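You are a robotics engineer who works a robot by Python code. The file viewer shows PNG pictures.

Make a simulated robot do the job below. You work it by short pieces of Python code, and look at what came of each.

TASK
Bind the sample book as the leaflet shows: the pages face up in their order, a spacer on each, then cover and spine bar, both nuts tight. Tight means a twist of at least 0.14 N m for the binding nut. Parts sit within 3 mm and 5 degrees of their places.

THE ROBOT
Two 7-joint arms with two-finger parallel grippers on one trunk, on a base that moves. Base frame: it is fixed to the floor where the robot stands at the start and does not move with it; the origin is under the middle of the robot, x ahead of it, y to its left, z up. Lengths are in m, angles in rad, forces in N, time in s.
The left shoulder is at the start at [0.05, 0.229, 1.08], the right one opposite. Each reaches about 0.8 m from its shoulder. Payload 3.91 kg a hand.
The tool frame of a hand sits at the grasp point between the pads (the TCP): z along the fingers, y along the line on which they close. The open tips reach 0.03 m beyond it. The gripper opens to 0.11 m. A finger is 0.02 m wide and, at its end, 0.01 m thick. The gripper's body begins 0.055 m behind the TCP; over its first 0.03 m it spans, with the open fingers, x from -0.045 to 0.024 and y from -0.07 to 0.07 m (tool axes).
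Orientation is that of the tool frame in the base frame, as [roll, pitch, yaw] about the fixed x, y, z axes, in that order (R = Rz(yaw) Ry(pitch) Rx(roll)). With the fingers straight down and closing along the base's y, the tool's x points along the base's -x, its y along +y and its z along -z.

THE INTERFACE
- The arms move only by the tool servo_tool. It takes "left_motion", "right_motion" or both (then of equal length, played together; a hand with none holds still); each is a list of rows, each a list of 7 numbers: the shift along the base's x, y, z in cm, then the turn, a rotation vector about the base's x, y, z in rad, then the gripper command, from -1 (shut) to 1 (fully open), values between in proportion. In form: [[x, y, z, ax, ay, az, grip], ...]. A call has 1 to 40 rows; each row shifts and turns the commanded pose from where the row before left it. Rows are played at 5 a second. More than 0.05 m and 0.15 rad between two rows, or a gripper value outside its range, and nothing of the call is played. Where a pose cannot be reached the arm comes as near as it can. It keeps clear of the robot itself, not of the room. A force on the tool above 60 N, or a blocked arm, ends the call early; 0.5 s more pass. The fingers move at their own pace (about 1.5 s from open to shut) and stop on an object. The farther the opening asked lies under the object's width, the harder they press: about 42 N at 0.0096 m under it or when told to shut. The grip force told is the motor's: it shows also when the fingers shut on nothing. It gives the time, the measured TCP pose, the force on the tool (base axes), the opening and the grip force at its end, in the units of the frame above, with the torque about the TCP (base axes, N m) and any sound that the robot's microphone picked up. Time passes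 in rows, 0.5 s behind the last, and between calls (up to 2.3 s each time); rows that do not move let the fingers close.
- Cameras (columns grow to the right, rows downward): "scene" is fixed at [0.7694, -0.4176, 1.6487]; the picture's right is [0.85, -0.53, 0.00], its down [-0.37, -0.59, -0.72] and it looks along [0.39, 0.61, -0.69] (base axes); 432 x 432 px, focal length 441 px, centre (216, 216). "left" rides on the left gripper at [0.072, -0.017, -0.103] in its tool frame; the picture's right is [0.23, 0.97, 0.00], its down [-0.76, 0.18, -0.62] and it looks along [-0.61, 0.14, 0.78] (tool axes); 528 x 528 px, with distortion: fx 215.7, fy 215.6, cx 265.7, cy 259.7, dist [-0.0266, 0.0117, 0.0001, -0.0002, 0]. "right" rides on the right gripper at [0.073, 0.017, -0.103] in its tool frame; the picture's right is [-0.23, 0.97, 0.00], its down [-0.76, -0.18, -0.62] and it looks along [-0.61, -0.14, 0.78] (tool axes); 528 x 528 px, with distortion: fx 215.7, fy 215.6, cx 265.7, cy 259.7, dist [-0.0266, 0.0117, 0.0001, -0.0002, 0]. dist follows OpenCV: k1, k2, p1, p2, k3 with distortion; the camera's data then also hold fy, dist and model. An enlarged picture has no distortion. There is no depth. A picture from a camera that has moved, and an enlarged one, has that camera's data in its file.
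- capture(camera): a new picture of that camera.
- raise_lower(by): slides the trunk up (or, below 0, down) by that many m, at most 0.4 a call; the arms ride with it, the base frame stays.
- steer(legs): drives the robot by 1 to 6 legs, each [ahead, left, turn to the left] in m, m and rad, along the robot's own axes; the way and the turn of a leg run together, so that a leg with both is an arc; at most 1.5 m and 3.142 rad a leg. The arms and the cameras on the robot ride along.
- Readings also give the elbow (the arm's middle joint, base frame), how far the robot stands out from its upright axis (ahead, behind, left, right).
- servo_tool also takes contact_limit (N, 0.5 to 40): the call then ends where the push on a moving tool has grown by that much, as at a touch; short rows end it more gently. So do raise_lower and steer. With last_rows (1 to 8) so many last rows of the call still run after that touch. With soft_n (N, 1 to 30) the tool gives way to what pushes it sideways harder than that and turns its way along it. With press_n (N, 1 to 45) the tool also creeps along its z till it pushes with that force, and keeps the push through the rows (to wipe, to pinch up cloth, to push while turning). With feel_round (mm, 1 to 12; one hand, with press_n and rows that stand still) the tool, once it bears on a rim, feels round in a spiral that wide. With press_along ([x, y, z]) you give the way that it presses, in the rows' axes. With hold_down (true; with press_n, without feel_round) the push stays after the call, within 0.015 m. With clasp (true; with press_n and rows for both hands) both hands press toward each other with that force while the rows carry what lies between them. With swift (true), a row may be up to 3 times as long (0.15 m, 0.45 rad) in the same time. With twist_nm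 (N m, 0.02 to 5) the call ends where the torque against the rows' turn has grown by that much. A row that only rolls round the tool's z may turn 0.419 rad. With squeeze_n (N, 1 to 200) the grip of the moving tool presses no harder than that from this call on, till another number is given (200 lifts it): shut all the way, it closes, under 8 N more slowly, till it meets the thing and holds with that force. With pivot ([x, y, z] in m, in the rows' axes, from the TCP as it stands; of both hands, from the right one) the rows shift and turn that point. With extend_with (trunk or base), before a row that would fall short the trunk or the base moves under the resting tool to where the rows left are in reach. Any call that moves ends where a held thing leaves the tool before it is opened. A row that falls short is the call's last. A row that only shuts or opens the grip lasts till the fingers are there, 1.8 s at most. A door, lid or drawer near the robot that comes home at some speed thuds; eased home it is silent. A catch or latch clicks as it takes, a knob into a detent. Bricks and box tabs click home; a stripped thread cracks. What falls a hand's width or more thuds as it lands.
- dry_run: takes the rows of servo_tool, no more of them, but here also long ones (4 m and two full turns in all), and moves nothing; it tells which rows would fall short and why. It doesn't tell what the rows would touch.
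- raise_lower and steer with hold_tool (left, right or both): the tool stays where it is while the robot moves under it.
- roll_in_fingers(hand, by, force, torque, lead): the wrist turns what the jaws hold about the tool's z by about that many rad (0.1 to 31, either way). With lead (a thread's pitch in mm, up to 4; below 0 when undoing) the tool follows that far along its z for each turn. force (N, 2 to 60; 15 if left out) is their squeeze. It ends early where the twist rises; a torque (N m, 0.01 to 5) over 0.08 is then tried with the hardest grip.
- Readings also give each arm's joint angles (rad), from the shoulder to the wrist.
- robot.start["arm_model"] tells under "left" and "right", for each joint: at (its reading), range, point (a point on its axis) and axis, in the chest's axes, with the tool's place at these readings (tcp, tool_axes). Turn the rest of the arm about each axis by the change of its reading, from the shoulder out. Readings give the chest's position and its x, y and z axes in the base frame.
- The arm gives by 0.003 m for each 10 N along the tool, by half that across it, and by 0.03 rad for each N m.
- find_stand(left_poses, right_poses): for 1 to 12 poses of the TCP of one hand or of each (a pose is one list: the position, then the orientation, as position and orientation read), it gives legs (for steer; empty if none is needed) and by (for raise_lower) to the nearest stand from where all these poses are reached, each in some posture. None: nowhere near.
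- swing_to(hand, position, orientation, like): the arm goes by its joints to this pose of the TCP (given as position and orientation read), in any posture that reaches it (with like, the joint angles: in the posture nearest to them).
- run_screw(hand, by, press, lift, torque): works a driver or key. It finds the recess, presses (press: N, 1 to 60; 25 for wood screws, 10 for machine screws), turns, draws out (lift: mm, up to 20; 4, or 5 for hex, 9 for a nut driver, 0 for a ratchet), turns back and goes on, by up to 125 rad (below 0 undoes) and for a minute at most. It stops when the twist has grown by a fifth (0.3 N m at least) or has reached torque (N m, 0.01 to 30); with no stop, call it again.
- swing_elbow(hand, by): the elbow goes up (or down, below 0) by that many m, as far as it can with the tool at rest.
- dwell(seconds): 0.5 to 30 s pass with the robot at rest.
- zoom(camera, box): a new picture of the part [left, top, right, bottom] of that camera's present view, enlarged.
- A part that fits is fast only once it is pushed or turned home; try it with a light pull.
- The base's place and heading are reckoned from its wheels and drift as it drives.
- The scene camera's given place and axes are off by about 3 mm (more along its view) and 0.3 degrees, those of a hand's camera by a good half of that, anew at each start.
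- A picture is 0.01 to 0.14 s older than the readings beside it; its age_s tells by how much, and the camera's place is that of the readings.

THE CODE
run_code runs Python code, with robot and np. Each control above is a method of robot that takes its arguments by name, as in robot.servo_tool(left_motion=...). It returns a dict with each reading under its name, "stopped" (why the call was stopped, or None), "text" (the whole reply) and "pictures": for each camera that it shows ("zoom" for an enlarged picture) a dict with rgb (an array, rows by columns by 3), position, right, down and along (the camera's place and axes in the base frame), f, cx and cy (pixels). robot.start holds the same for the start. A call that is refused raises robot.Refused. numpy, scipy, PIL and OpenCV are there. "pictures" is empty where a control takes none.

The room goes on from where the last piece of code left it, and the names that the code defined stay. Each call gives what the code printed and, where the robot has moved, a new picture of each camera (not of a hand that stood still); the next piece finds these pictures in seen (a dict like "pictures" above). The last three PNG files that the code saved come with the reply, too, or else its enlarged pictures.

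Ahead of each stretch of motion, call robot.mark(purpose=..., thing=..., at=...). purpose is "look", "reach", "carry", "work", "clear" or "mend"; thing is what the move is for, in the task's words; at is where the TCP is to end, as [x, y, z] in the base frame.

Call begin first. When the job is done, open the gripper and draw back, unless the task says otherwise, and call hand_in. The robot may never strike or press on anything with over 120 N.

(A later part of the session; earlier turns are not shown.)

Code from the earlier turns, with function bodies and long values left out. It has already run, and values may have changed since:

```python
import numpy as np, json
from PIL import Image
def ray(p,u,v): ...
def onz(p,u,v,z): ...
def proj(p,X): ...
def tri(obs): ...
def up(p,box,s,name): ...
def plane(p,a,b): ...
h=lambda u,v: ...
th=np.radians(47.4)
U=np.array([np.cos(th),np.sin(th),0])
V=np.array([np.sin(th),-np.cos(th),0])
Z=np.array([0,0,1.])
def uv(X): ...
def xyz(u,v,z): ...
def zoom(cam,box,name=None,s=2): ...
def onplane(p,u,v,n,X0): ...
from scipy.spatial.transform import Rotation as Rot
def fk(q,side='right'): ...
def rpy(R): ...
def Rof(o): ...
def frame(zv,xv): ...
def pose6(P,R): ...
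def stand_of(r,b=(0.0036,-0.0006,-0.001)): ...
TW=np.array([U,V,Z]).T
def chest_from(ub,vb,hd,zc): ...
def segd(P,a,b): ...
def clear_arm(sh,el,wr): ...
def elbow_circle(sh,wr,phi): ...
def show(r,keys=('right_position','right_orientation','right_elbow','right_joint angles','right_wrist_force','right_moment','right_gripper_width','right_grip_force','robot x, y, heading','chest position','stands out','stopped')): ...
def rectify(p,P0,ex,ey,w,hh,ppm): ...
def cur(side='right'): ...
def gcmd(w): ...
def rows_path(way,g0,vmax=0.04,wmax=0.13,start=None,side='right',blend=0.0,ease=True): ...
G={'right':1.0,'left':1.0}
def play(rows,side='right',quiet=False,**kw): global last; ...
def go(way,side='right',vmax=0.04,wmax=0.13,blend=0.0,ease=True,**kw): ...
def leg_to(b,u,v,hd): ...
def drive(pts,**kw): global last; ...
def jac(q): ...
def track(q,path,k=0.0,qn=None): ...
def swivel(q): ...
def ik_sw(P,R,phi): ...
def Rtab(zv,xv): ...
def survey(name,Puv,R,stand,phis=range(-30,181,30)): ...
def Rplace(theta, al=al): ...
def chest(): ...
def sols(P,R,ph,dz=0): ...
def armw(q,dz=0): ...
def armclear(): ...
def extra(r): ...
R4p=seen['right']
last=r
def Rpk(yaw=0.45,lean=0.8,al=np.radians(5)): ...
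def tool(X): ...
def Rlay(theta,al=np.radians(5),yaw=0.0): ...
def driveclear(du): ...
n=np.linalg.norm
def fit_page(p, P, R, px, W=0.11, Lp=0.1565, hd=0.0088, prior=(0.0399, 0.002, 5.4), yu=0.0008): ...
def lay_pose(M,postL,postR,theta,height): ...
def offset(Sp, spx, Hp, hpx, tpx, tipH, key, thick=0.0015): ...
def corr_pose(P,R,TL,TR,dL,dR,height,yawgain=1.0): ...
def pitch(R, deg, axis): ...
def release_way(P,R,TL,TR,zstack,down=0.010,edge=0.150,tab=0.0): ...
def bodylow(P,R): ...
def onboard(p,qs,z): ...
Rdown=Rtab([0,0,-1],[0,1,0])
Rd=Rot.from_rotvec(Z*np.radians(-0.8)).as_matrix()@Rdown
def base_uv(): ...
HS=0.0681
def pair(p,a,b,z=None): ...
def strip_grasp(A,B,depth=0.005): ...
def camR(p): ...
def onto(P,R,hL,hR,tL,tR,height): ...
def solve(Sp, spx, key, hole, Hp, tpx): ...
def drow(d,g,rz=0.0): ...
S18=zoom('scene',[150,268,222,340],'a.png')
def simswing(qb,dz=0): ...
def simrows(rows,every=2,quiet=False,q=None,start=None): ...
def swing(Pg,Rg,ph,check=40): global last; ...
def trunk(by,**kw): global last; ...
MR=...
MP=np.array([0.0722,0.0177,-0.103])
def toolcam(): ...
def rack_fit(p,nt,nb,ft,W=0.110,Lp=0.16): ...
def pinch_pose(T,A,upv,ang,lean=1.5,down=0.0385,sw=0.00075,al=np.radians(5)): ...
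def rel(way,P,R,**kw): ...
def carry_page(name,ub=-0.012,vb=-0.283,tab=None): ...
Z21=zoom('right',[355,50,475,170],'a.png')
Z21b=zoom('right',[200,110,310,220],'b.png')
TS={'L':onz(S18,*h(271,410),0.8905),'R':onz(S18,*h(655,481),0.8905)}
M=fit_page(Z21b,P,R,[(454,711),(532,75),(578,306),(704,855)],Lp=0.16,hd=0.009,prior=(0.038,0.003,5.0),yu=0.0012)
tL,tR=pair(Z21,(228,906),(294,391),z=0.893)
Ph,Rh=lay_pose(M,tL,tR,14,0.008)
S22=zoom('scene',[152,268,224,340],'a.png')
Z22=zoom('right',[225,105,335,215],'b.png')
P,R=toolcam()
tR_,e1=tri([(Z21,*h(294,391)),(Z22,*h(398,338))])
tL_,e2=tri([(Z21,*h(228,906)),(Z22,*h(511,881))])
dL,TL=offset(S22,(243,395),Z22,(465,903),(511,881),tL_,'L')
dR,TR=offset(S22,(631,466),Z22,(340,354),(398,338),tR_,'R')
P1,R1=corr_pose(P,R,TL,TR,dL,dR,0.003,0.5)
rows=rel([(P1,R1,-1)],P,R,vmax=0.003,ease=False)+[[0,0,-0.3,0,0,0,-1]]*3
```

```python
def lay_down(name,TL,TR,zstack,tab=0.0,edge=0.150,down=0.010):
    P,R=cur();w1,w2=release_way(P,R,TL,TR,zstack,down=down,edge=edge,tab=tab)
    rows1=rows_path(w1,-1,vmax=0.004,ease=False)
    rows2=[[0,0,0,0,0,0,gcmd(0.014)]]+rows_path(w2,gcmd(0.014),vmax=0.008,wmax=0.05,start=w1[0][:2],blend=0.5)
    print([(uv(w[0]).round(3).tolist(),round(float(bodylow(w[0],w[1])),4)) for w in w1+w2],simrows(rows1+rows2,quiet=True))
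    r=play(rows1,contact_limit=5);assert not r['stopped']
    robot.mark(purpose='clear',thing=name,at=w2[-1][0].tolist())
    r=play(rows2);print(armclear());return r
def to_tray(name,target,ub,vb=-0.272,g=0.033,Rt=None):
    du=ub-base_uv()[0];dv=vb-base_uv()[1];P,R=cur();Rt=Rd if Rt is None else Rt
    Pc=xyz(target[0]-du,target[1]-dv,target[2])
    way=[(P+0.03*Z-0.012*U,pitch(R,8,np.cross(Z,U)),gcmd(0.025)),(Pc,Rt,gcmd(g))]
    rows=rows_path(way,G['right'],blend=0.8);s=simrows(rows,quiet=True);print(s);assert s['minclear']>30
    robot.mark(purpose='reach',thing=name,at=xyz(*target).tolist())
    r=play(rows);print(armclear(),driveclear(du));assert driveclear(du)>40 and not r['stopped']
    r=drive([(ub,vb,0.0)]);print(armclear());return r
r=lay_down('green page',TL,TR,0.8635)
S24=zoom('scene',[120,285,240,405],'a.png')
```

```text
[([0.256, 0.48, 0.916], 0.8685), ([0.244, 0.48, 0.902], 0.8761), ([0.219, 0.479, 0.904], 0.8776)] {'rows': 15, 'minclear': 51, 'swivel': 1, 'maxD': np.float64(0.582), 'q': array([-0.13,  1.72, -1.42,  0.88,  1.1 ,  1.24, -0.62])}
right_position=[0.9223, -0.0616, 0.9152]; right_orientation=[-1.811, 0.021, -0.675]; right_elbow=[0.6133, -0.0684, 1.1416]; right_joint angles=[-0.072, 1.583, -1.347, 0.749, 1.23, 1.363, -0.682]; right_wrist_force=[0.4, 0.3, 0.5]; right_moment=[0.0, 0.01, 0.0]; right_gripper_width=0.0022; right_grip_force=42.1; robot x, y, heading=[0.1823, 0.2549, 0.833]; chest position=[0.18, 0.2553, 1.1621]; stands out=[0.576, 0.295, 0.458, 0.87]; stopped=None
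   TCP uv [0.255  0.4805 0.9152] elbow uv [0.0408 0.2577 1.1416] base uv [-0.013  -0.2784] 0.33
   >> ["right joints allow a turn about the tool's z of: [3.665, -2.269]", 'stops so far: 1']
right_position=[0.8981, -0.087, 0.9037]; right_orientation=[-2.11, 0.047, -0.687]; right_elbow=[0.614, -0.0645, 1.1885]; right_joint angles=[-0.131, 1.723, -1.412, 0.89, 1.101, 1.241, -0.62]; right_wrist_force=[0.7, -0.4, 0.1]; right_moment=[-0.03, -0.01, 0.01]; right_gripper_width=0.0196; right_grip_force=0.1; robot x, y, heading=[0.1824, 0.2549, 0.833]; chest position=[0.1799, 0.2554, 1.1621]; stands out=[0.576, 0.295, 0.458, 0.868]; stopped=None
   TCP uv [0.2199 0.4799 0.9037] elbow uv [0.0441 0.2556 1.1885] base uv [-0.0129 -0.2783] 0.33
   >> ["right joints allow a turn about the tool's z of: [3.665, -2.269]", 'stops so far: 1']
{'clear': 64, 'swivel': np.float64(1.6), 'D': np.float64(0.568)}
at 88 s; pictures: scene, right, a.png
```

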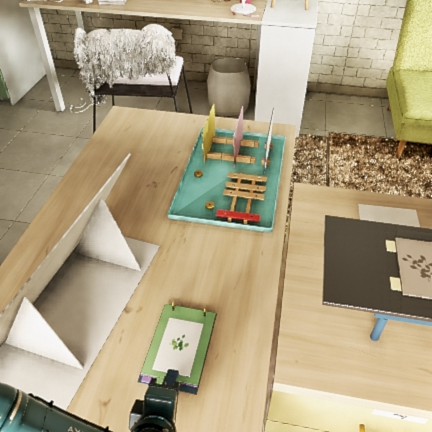

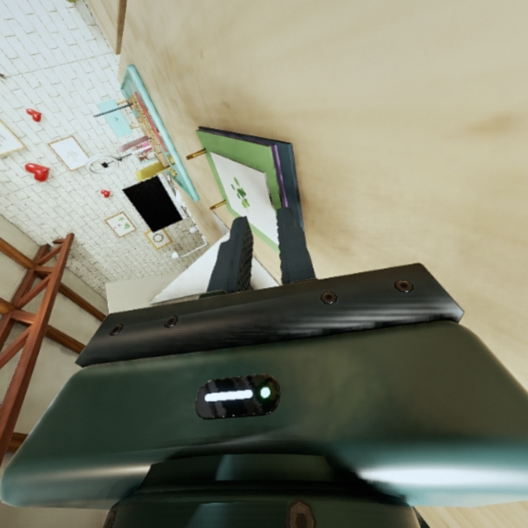

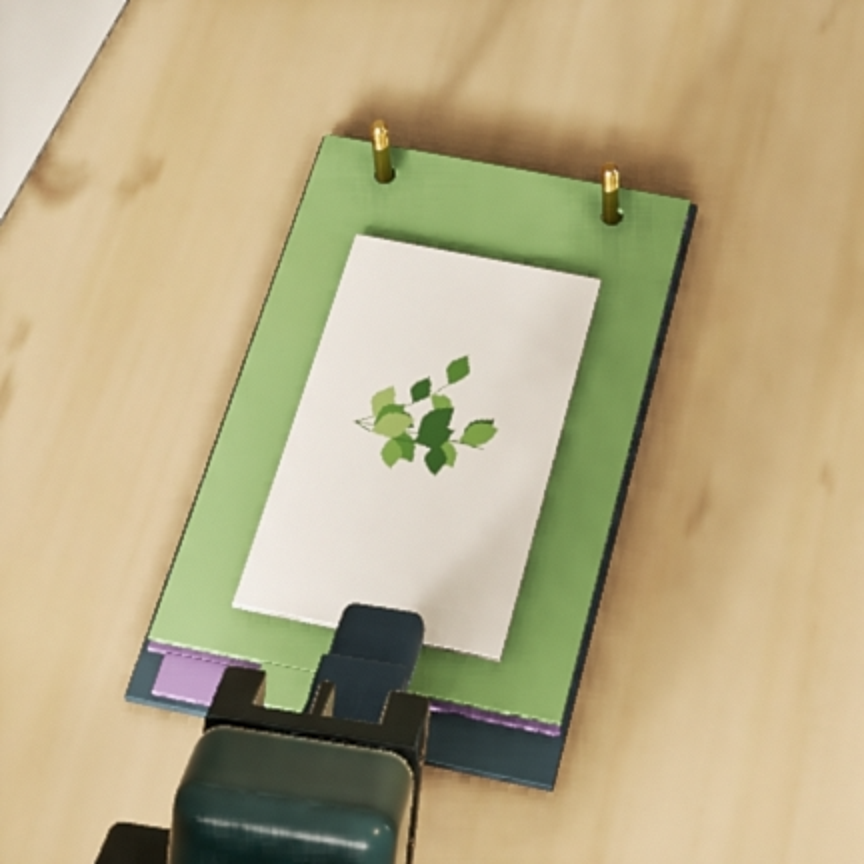

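```python
r=to_tray('spacer',(0.777,0.523,0.975),0.68,g=0.028)
Z25=zoom('right',[195,105,335,245],'a.png')
```

```text
{'rows': 9, 'minclear': 72, 'swivel': -31, 'maxD': np.float64(0.57), 'q': array([-0.67,  2.04, -1.43,  0.87,  0.58,  1.2 , -0.14])}
right_position=[0.8298, -0.2111, 0.975]; right_orientation=[3.14, -0.003, -0.755]; right_elbow=[0.65, 0.0107, 1.2549]; right_joint angles=[-0.696, 2.059, -1.445, 0.883, 0.628, 1.21, -0.166]; right_wrist_force=[-0.1, -0.6, 0.3]; right_moment=[-0.02, -0.02, 0.0]; right_gripper_width=0.028; right_grip_force=0.1; robot x, y, heading=[0.1823, 0.2549, 0.833]; chest position=[0.1797, 0.2561, 1.1594]; stands out=[0.576, 0.295, 0.457, 0.896]; stopped=None
   TCP uv [0.0823 0.5137 0.975 ] elbow uv [0.1239 0.2312 1.2549] base uv [-0.013  -0.2784] 0.33
   >> ["right joints allow a turn about the tool's z of: [3.316, -3.142]", 'stops so far: 1']
{'clear': 72, 'swivel': np.float64(-33.4), 'D': np.float64(0.569)} 59
right_position=[1.2911, 0.2667, 0.9751]; right_orientation=[3.141, -0.003, -0.774]; right_elbow=[1.1107, 0.4959, 1.2586]; right_joint angles=[-0.696, 2.059, -1.445, 0.883, 0.628, 1.208, -0.166]; right_wrist_force=[0.3, 1.0, -0.9]; right_moment=[0.01, -0.01, 0.01]; right_gripper_width=0.028; right_grip_force=0.1; robot x, y, heading=[0.6499, 0.7481, 0.809]; chest position=[0.6477, 0.7457, 1.1594]; stands out=[0.576, 0.295, 0.457, 0.896]; stopped=None
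   TCP uv [0.7462 0.5298 0.9751] elbow uv [0.7929 0.2419 1.2586] base uv [ 0.6666 -0.268 ] -1.05
[[0.693, -0.008, -0.006]] 94.8 ['stops so far: 1']
{'clear': 172, 'swivel': np.float64(-33.4), 'D': np.float64(0.569)}
at 95 s; pictures: scene, right, left, a.png
```

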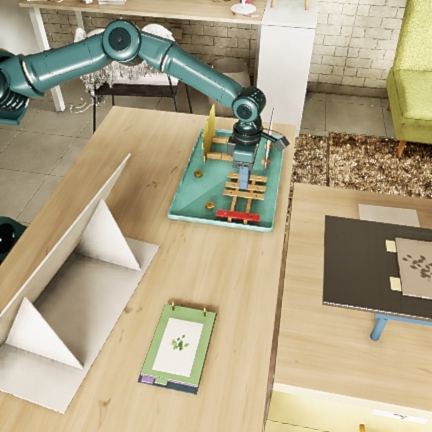

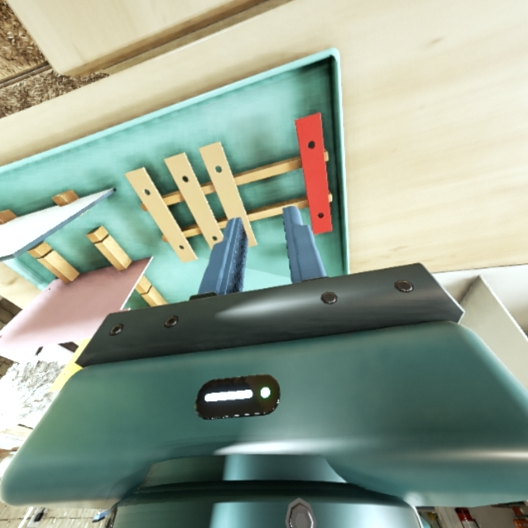

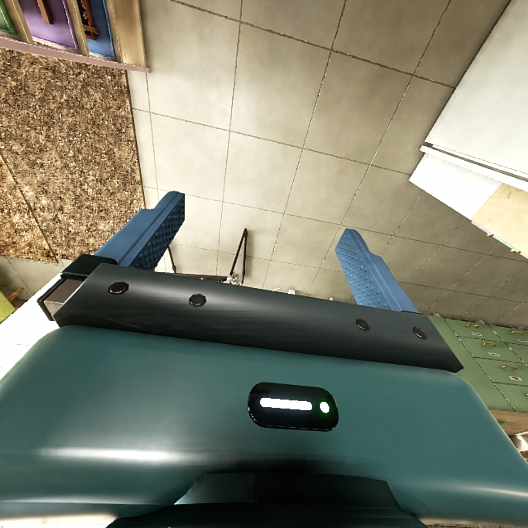

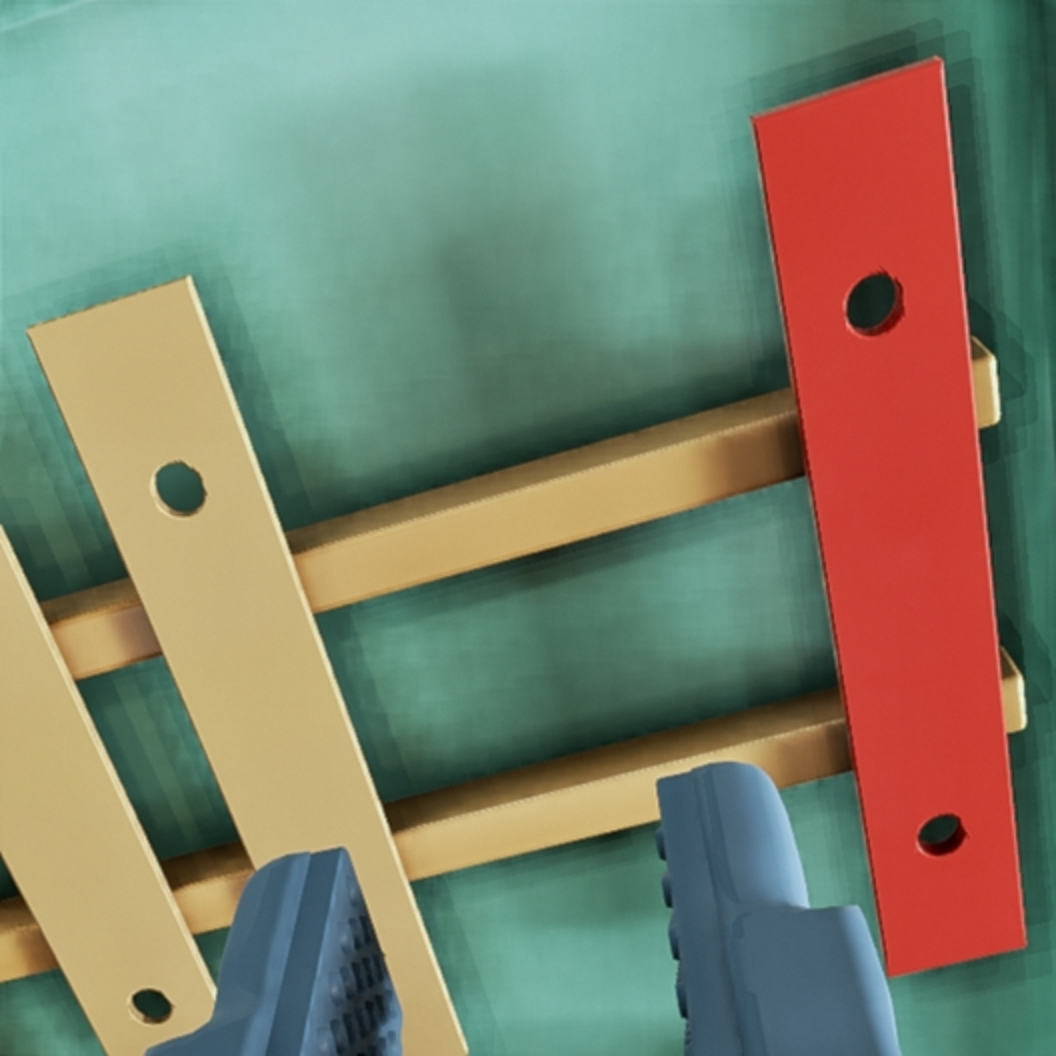

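```python
P,R=toolcam()
pair(Z25,(941,835),(875,303))
zs=0.8738
sR=onz(Z25,*h(179,488),zs);e=onz(Z25,*h(189,276),zs)-onz(Z25,*h(466,1052),zs);e/=n(e);sL=sR-HS*e;print(uv(sL),uv(sR),np.degrees(np.arctan2(e@U,e@V)),'s3',uv(onz(Z25,*h(152,1005),zs)))
def strip_grasp(A,B,depth=0.0042,du=0.0):
    Rg=frame(-Z,B-A);return (A+B)/2+Z*(0.029-depth)+du*U,Rg
Pg,Rg=strip_grasp(sL,sR,du=-0.0018)
robot.mark(purpose='reach',thing='spacer',at=Pg.tolist())
rows=rel([(Pg+0.035*Z,Rg,G['right']),(Pg+0.009*Z,Rg,G['right'])],P,R,vmax=0.02,blend=0.7);print(simrows(rows,quiet=True))
r=play(rows);print(armclear(),uv(Pg))
Z26=zoom('right',[180,125,340,285],'a.png')
```

```text
L [0.6987 0.4873 0.8762] R [0.6992 0.5554 0.8762] yaw 0.37 len 0.0681
[0.783  0.4882 0.8738] [0.7833 0.5563 0.8738] 0.251402768510785 s3 [0.8162 0.488  0.8738]
{'rows': 6, 'minclear': 175, 'swivel': -28, 'maxD': np.float64(0.569), 'q': array([-0.89,  2.01, -1.14,  0.88,  0.56,  1.07, -0.11])}
right_position=[1.3107, 0.2972, 0.907]; right_orientation=[-3.141, -0.003, -0.741]; right_elbow=[1.1196, 0.4879, 1.2292]; right_joint angles=[-0.831, 1.993, -1.14, 0.873, 0.492, 1.061, -0.084]; right_wrist_force=[1.3, 0.1, 1.6]; right_moment=[0.03, -0.03, -0.05]; right_gripper_width=0.028; right_grip_force=0.7; robot x, y, heading=[0.6502, 0.7484, 0.809]; chest position=[0.6482, 0.7471, 1.1599]; stands out=[0.576, 0.295, 0.457, 0.891]; stopped=None
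   TCP uv [0.782  0.5236 0.907 ] elbow uv [0.793  0.2538 1.2292] base uv [ 0.667 -0.268] -1.05
   >> ["right joints allow a turn about the tool's z of: [3.142, -3.316]", 'stops so far: 1']
{'clear': 172, 'swivel': np.float64(-24.6), 'D': np.float64(0.57)} [0.7814 0.5223 0.8986]
at 96 s; pictures: scene, right, a.png
```

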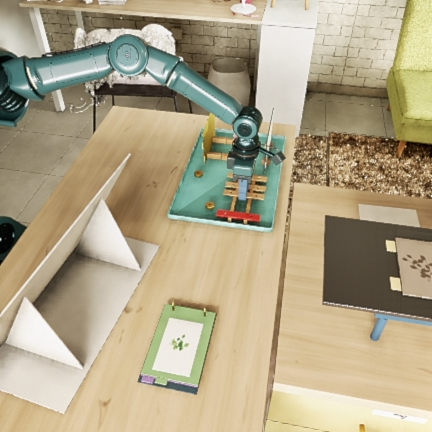

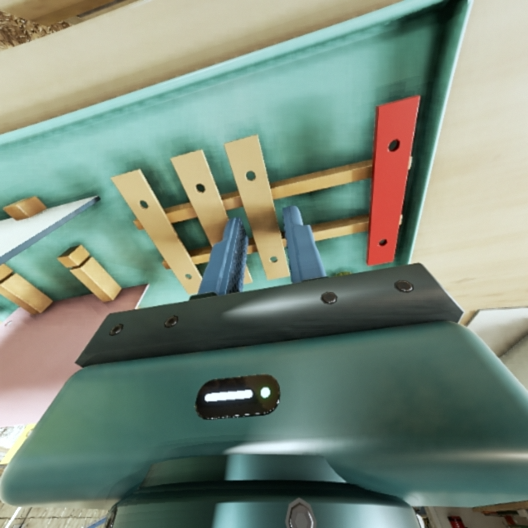

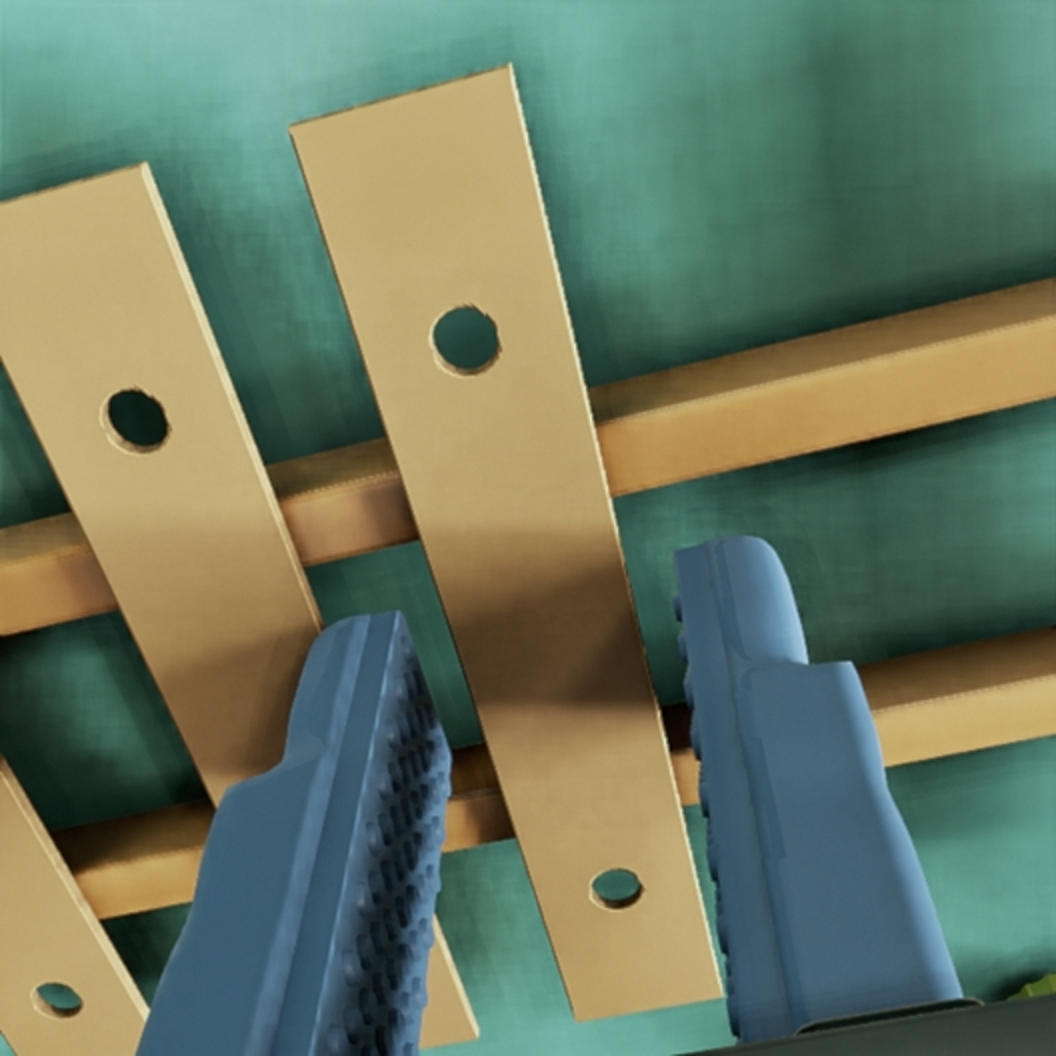

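```python
P,R=toolcam();sL,sR=pair(Z26,(617,889),(466,341));print(tool(sL),tool(sR),'s3',tool(onz(Z26,*h(136,420),sL[2])))
for q in[(399,612),(676,551)]: print('tip',tool(onplane(Z26,*h(*q),R[:,2],P+0.029*R[:,2])))
Pg,Rg=strip_grasp(sL,sR,du=-0.0015);print(TW.T@(Pg-P))
assert n((Pg-P)[:2])<0.003
rows=rel([(Pg+0.006*Z,Rg,G['right']),(Pg,Rg,G['right'])],P,R,vmax=0.004,ease=False)
r=play(rows,contact_limit=5);assert not r['stopped']
r=play([[0,0,0,0,0,0,-1.0]],squeeze_n=15)
Z27=zoom('right',[190,125,350,285],'a.png')
```

```text
L [0.782  0.4885 0.8744] R [0.7825 0.5566 0.8744] yaw 0.44 len 0.0681
[-0.0352 -0.0008  0.0336] [ 0.0329 -0.0012  0.0338] s3 [ 0.033  -0.0347  0.0338]
tip [ 0.0095 -0.0147  0.029 ]
tip [0.0096 0.0145 0.029 ]
[-0.00050047 -0.00101059 -0.00888117]
right_position=[1.3097, 0.2972, 0.9073]; right_orientation=[-3.14, 0.001, -0.736]; right_elbow=[1.1207, 0.4894, 1.2283]; right_joint angles=[-0.822, 1.991, -1.141, 0.878, 0.49, 1.059, -0.091]; right_wrist_force=[0.1, -0.3, 0.6]; right_moment=[-0.01, -0.01, 0.02]; right_gripper_width=0.028; right_grip_force=0.1; robot x, y, heading=[0.6502, 0.7484, 0.809]; chest position=[0.6486, 0.747, 1.1598]; stands out=[0.576, 0.295, 0.457, 0.89]; stopped=stopped in row 3 (right hand): the force on the tool changed by as much as was asked; the commanded pose now lies on the row's line, as far along as the tool got
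   TCP uv [0.7813 0.5228 0.9073] elbow uv [0.7948 0.2536 1.2283] base uv [ 0.667 -0.268] -1.05
   >> ["right joints allow a turn about the tool's z of: [3.142, -3.316]", 'stops so far: 1', "stopped in row 3 (right hand): the force on the tool changed by as much as was asked; the commanded pose now lies on the row's line, as far along as the tool got"]
Traceback (most recent call last):
  File "code71", line 7, in <module>
    r=play(rows,contact_limit=5);assert not r['stopped']
                                        ^^^^^^^^^^^^^^^^
AssertionError
at 97 s; pictures: scene
```

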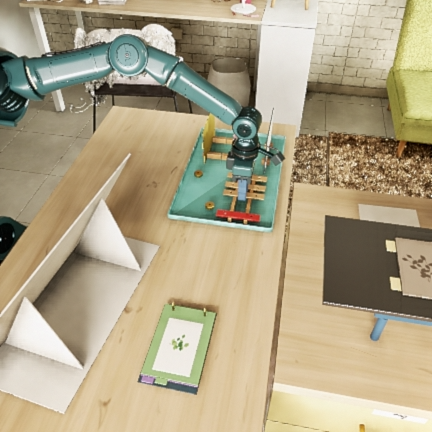

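```python
P,R=toolcam();print(uv(P))
Z27=zoom('right',[180,125,340,285],'a.png');S27=zoom('scene',[205,140,285,220],'b.png')
```

```text
[0.7817 0.5217 0.9066]
at 97 s; pictures: a.png, b.png
```

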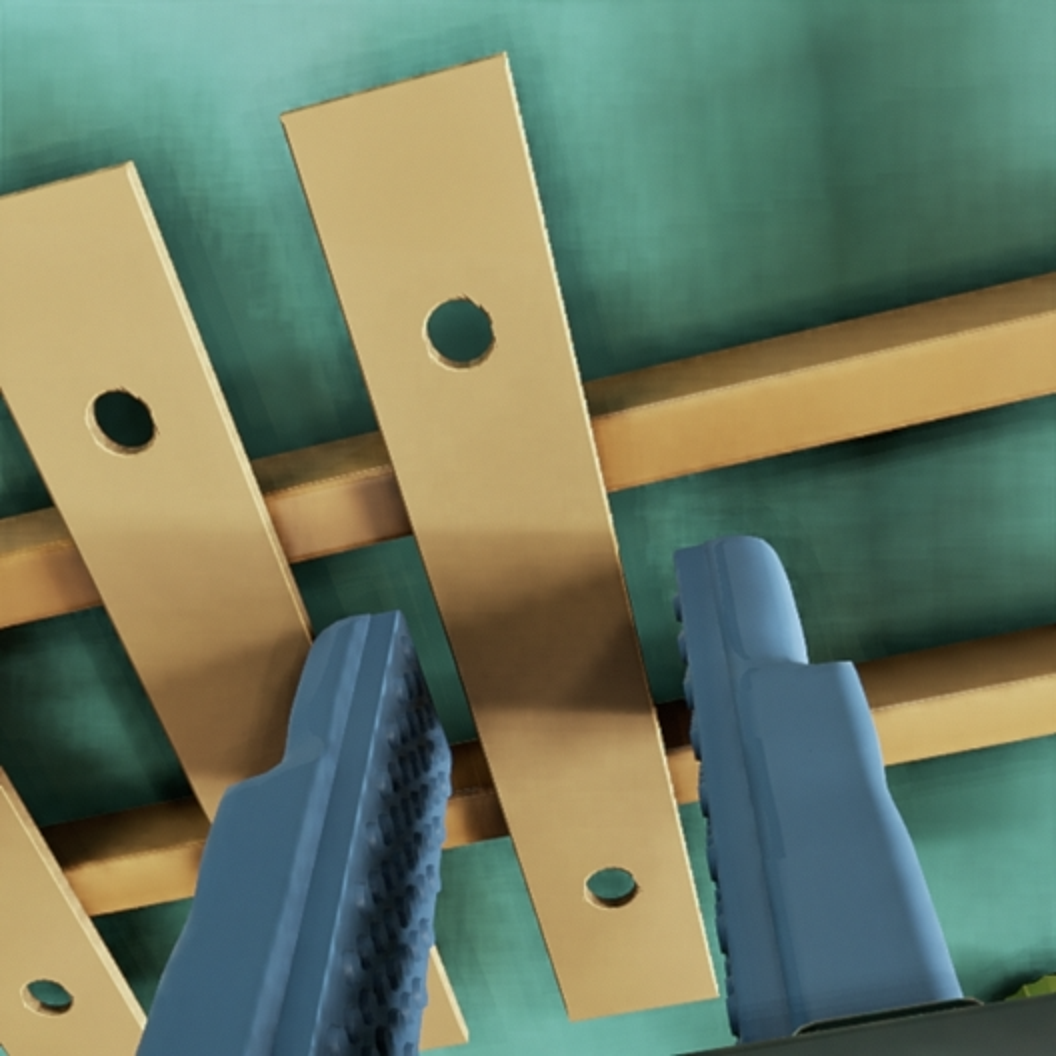

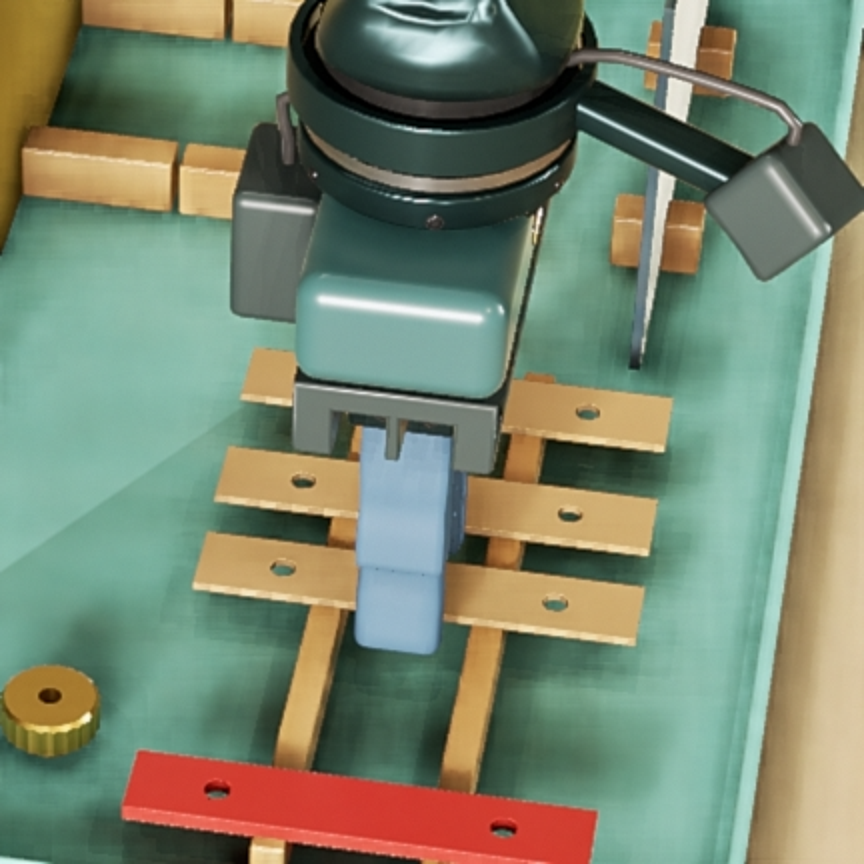

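```python
sL,sR=pair(Z27,(611,888),(459,332));print(tool(sL),tool(sR))
print('s2 edge',[tool(onz(Z27,*h(*q),sL[2])) for q in[(281,116),(570,1020)]])
print('s3 edge',[tool(onz(Z27,*h(*q),sL[2])) for q in[(128,161),(462,1040)]])
for q in[(399,612),(362,616),(330,626),(315,640),(676,551),(725,536),(755,538),(775,555)]: print('tip',q,tool(onplane(Z27,*h(*q),R[:,2],P+0.029*R[:,2])))
# open tips seen earlier: gap gives their depth
Pw,Rw=None,None
for p,a,b in((R4p,(187,229.3),(344.5,195)),):
    Rt=camR(p)@MR.T;Pt=p['position']-Rt@MP
    print(n(onplane(p,*a,Rt[:,2],Pt+0.029*Rt[:,2])-onplane(p,*b,Rt[:,2],Pt+0.029*Rt[:,2])))
im=Image.fromarray(R4p['rgb']);a=im.crop((170,215,210,255)).resize((400,400),Image.BICUBIC);b=im.crop((330,180,370,220)).resize((400,400),Image.BICUBIC)
c=Image.new('RGB',(800,400));c.paste(a,(0,0));c.paste(b,(400,0));c.save('a.png')
```

```text
L [0.7828 0.4879 0.8744] R [0.7834 0.556  0.8744] yaw 0.43 len 0.0681
[-0.0338 -0.0013  0.0322] [ 0.0343 -0.0013  0.0321]
s2 edge [array([ 0.0551, -0.0112,  0.0321]), array([-0.0544, -0.0113,  0.0322])]
s3 edge [array([ 0.0548, -0.0254,  0.0321]), array([-0.0548, -0.0262,  0.0322])]
tip (399, 612) [ 0.0095 -0.0147  0.029 ]
tip (362, 616) [ 0.0099 -0.0185  0.029 ]
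tip (330, 626) [ 0.0096 -0.0222  0.029 ]
tip (315, 640) [ 0.0084 -0.0242  0.029 ]
tip (676, 551) [0.0096 0.0145 0.029 ]
tip (725, 536) [0.0101 0.0196 0.029 ]
tip (755, 538) [0.0092 0.0224 0.029 ]
tip (775, 555) [0.0069 0.0241 0.029 ]
0.10849425117352796
at 97 s; pictures: a.png
```

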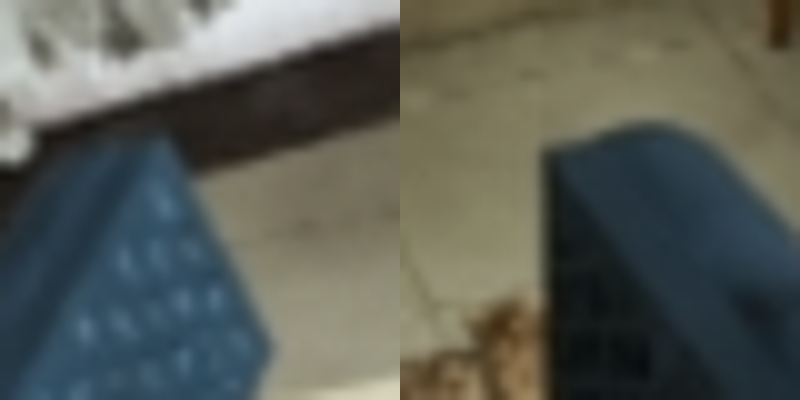

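```python
TIP=0.0325
def strip_grasp(A,B,depth=0.005,du=0.0):
    Rg=frame(-Z,B-A);return (A+B)/2+Z*(TIP-depth)+du*U,Rg
g=G['right']
rows=[drow([-0.0009,0,0.0003],g),drow([0,0,-0.0025],g),drow([0,0,-0.0025],g)]
r=play(rows,contact_limit=5);assert not r['stopped']
r=play([[0,0,0,0,0,0,-1.0]],squeeze_n=15)
Z28=zoom('right',[190,125,350,285],'a.png')
```

```text
right_position=[1.308, 0.2964, 0.9027]; right_orientation=[-3.14, 0.001, -0.736]; right_elbow=[1.1187, 0.4879, 1.2259]; right_joint angles=[-0.827, 1.983, -1.131, 0.878, 0.485, 1.051, -0.091]; right_wrist_force=[0.0, 0.4, 0.1]; right_moment=[0.01, 0.04, 0.03]; right_gripper_width=0.028; right_grip_force=0.1; robot x, y, heading=[0.6502, 0.7484, 0.809]; chest position=[0.6485, 0.7471, 1.1599]; stands out=[0.576, 0.295, 0.457, 0.89]; stopped=None
   TCP uv [0.7795 0.5221 0.9027] elbow uv [0.7924 0.2532 1.2259] base uv [ 0.667 -0.268] -1.05
   >> ["right joints allow a turn about the tool's z of: [3.142, -3.316]", 'stops so far: 1']
right_position=[1.3081, 0.2964, 0.9027]; right_orientation=[-3.14, 0.001, -0.736]; right_elbow=[1.1187, 0.4879, 1.2259]; right_joint angles=[-0.827, 1.983, -1.131, 0.878, 0.485, 1.051, -0.091]; right_wrist_force=[0.3, 0.9, -0.3]; right_moment=[0.01, 0.02, -0.01]; right_gripper_width=0.0193; right_grip_force=12.2; robot x, y, heading=[0.6502, 0.7484, 0.809]; chest position=[0.6485, 0.7471, 1.1599]; stands out=[0.576, 0.295, 0.457, 0.89]; stopped=None
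   TCP uv [0.7796 0.5222 0.9027] elbow uv [0.7924 0.2532 1.2259] base uv [ 0.667 -0.268] -1.05
   >> ["right joints allow a turn about the tool's z of: [3.142, -3.316]", 'stops so far: 1']
at 100 s; pictures: scene, right, a.png
```

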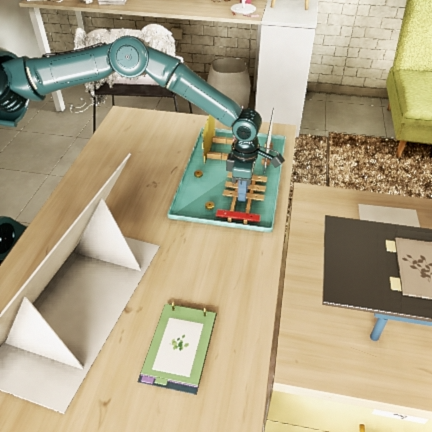

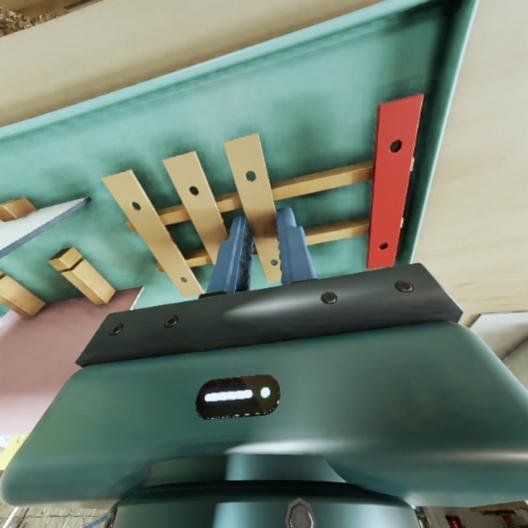

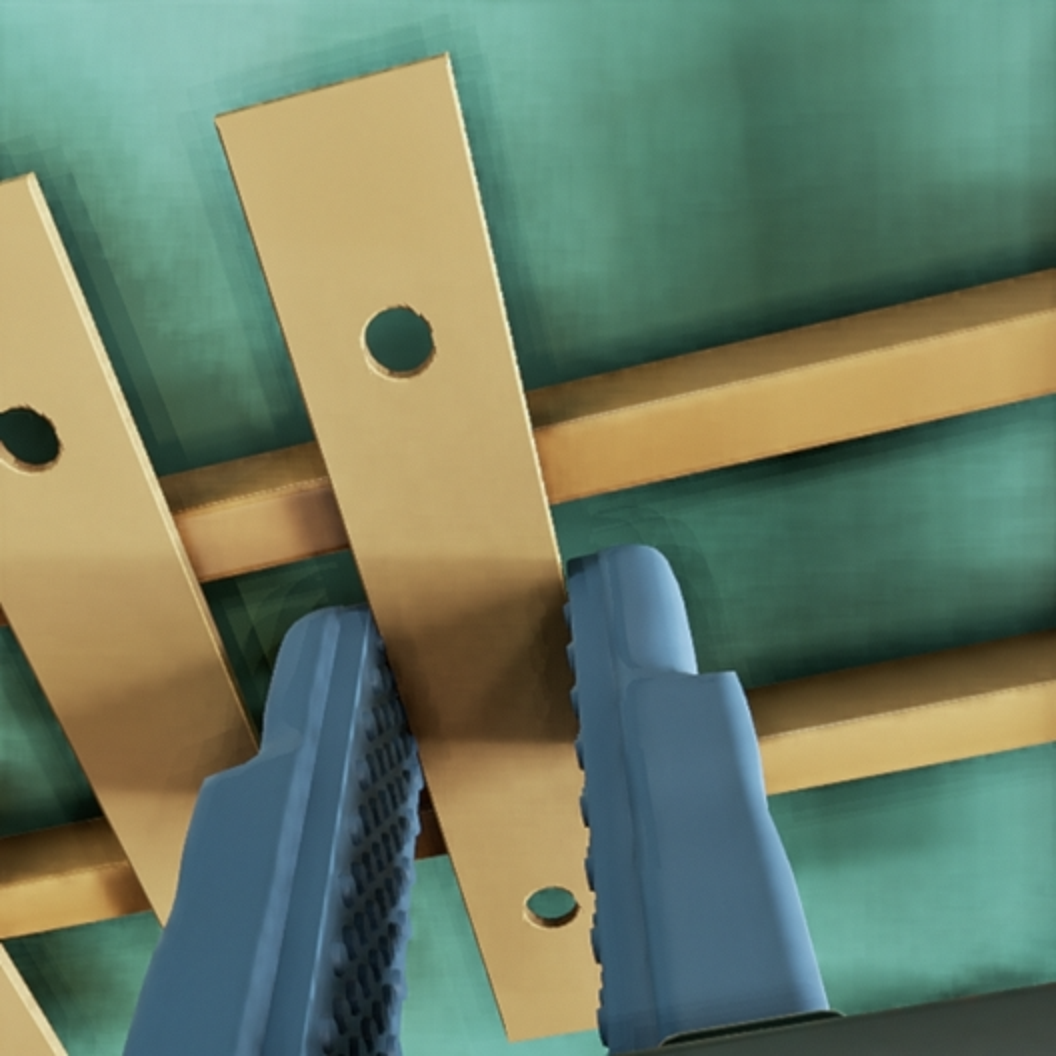

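```python
def carry_strip(name,ub=0.345,vb=-0.275):
    P,R=cur();du=ub-base_uv()[0];dv=vb-base_uv()[1];dh=th-last['robot x, y, heading'][2]
    Rs=Rot.from_rotvec(Z*np.radians(-1.0)).as_matrix()@Rdown
    Pc=xyz(0.455-du,0.463-dv,0.975)
    rows=rows_path([(P+0.03*Z,R,-1),(Pc,Rs,-1)],-1,vmax=0.03,blend=0.8);s=simrows(rows,quiet=True);print(s);assert s['minclear']>40
    robot.mark(purpose='carry',thing=name,at=xyz(0.398,0.463,0.9).tolist())
    r=play(rows);print(armclear(),driveclear(du));assert driveclear(du)>40 and not r['stopped']
    r=drive([(ub,vb,0.0)]);print(armclear());return r
r=carry_strip('spacer')
Z29=zoom('right',[200,80,410,290],'a.png');S29=zoom('scene',[150,250,222,322],'b.png')
```

```text
{'rows': 5, 'minclear': 174, 'swivel': -27, 'maxD': np.float64(0.568), 'q': array([-0.62,  2.29, -1.38,  1.28,  0.56,  1.01, -0.18])}
right_position=[1.266, 0.3292, 0.9754]; right_orientation=[-3.141, -0.001, -0.756]; right_elbow=[1.1039, 0.537, 1.3142]; right_joint angles=[-0.621, 2.288, -1.389, 1.292, 0.579, 1.007, -0.202]; right_wrist_force=[0.6, 0.5, -0.4]; right_moment=[0.0, 0.0, -0.01]; right_gripper_width=0.0193; right_grip_force=12.5; robot x, y, heading=[0.6502, 0.7484, 0.809]; chest position=[0.6481, 0.7479, 1.1605]; stands out=[0.576, 0.295, 0.457, 0.836]; stopped=None
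   TCP uv [0.7753 0.469  0.9754] elbow uv [0.8185 0.209  1.3142] base uv [ 0.667 -0.268] -1.05
   >> ["right joints allow a turn about the tool's z of: [3.316, -3.665]", 'stops so far: 1']
{'clear': 192, 'swivel': np.float64(-27.5), 'D': np.float64(0.511)} 73
right_position=[1.0587, 0.1151, 0.9745]; right_orientation=[3.14, 0.0, -0.732]; right_elbow=[0.8937, 0.3191, 1.3128]; right_joint angles=[-0.621, 2.286, -1.388, 1.292, 0.578, 1.007, -0.201]; right_wrist_force=[0.8, 0.9, 0.8]; right_moment=[0.0, -0.01, -0.02]; right_gripper_width=0.0193; right_grip_force=12.2; robot x, y, heading=[0.4287, 0.5184, 0.839]; chest position=[0.4309, 0.5176, 1.1614]; stands out=[0.576, 0.295, 0.457, 0.836]; stopped=None
   TCP uv [0.4773 0.4613 0.9745] elbow uv [0.5158 0.2018 1.3128] base uv [ 0.3478 -0.2754] 0.67
[[-0.322, 0.004, 0.018]] 103.5 ['stops so far: 1']
{'clear': 75, 'swivel': np.float64(-27.4), 'D': np.float64(0.511)}
at 104 s; pictures: scene, right, left, a.png, b.png
```

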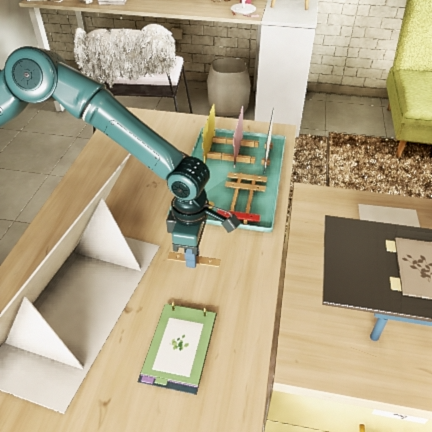

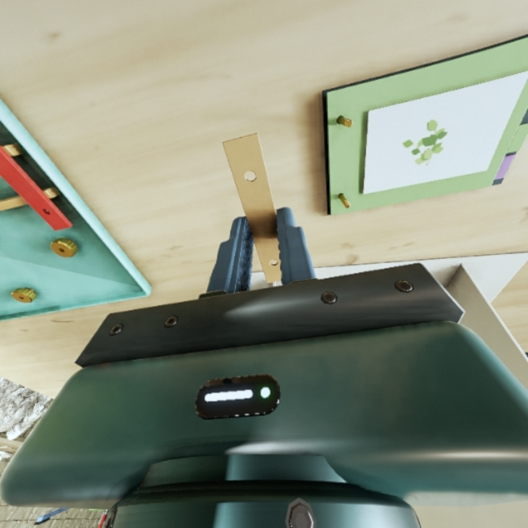

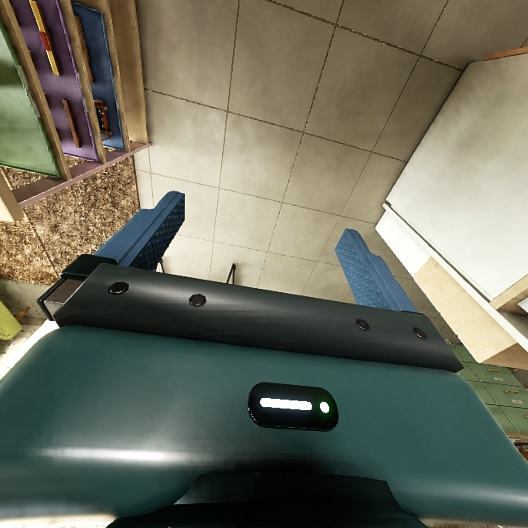

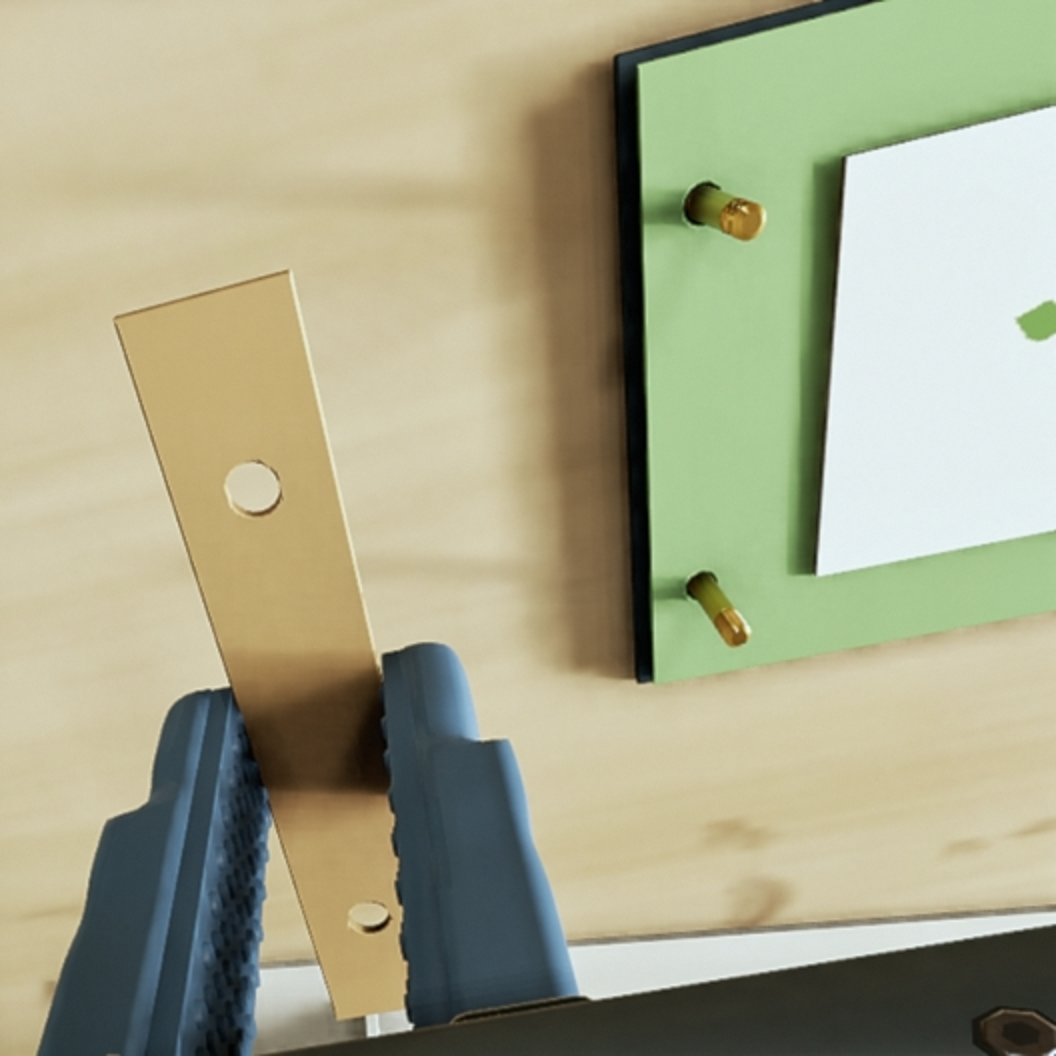

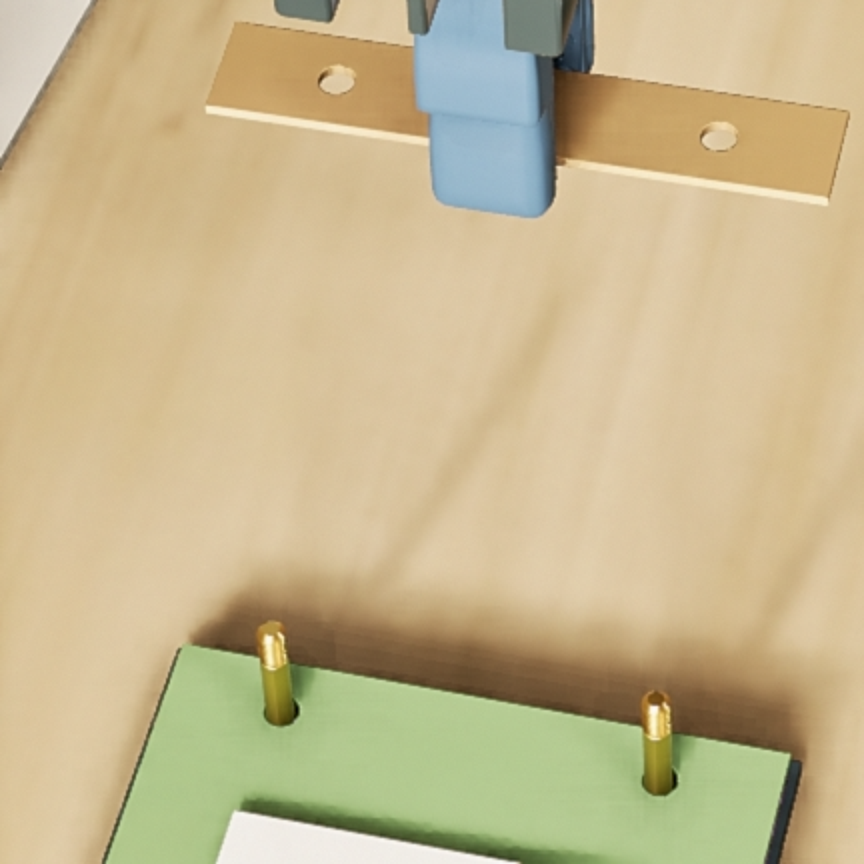

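```python
P,R=toolcam()
hL,hR=pair(Z29,(369,917),(253,488));print(tool(hL),tool(hR));pair(Z29,(738,635),(752,222))
TS={'L':onz(S29,*h(271,625),0.8905),'R':onz(S29,*h(656,696),0.8905)};print(uv(TS['L']),uv(TS['R']))
tL=solve(S29,(337,79),'L',hL,Z29,(738,635));tR=solve(S29,(719,136),'R',hR,Z29,(752,222))
tL,tR=pair(Z29,(738,635),(752,222),z=0.8895)
Ph,Rh=onto(P,R,hL,hR,tL,tR,0.0015+0.003)
rows=rel([(Ph+0.018*Z,Rh,-1),(Ph,Rh,-1)],P,R,vmax=0.018,blend=0.7);print(simrows(rows,quiet=True))
r=play(rows);print(armclear(),uv(Ph))
S30=zoom('scene',[150,268,222,340],'a.png');Z30=zoom('right',[200,150,330,280],'b.png')
```

```text
L [0.4793 0.4292 0.9474] R [0.48   0.4972 0.9474] yaw 0.56 len 0.0681
[-0.0335 -0.0007  0.0281] [ 0.0346 -0.0006  0.0282]
L [0.405  0.4335 0.8873] R [0.404  0.5016 0.8873] yaw -0.87 len 0.0681
[0.3982 0.4254 0.8905] [0.3958 0.4934 0.8905]
L [0.4052 0.4339 0.888 ] [-1.77 -1.15]
R [0.4045 0.5019 0.889 ] [-1.65 -0.42]
L [0.4057 0.4347 0.8895] R [0.4046 0.502  0.8895] yaw -0.87 len 0.0673
yaw -1.43
{'rows': 7, 'minclear': 52, 'swivel': -27, 'maxD': np.float64(0.514), 'q': array([-0.53,  2.11, -1.5 ,  1.28,  0.61,  0.91, -0.34])}
right_position=[1.0121, 0.0574, 0.9223]; right_orientation=[-3.141, 0.002, -0.755]; right_elbow=[0.8864, 0.2712, 1.2865]; right_joint angles=[-0.511, 2.114, -1.499, 1.279, 0.585, 0.906, -0.326]; right_wrist_force=[0.0, 0.0, 0.1]; right_moment=[0.02, -0.01, -0.03]; right_gripper_width=0.0193; right_grip_force=12.6; robot x, y, heading=[0.4283, 0.518, 0.839]; chest position=[0.4307, 0.5175, 1.1614]; stands out=[0.576, 0.295, 0.458, 0.84]; stopped=None
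   TCP uv [0.4033 0.4661 0.9223] elbow uv [0.4756 0.2289 1.2865] base uv [ 0.3472 -0.2754] 0.67
   >> ["right joints allow a turn about the tool's z of: [3.491, -3.491]", 'stops so far: 1']
{'clear': 54, 'swivel': np.float64(-25.8), 'D': np.float64(0.513)} [0.4045 0.4678 0.9222]
at 105 s; pictures: scene, right, a.png, b.png
```

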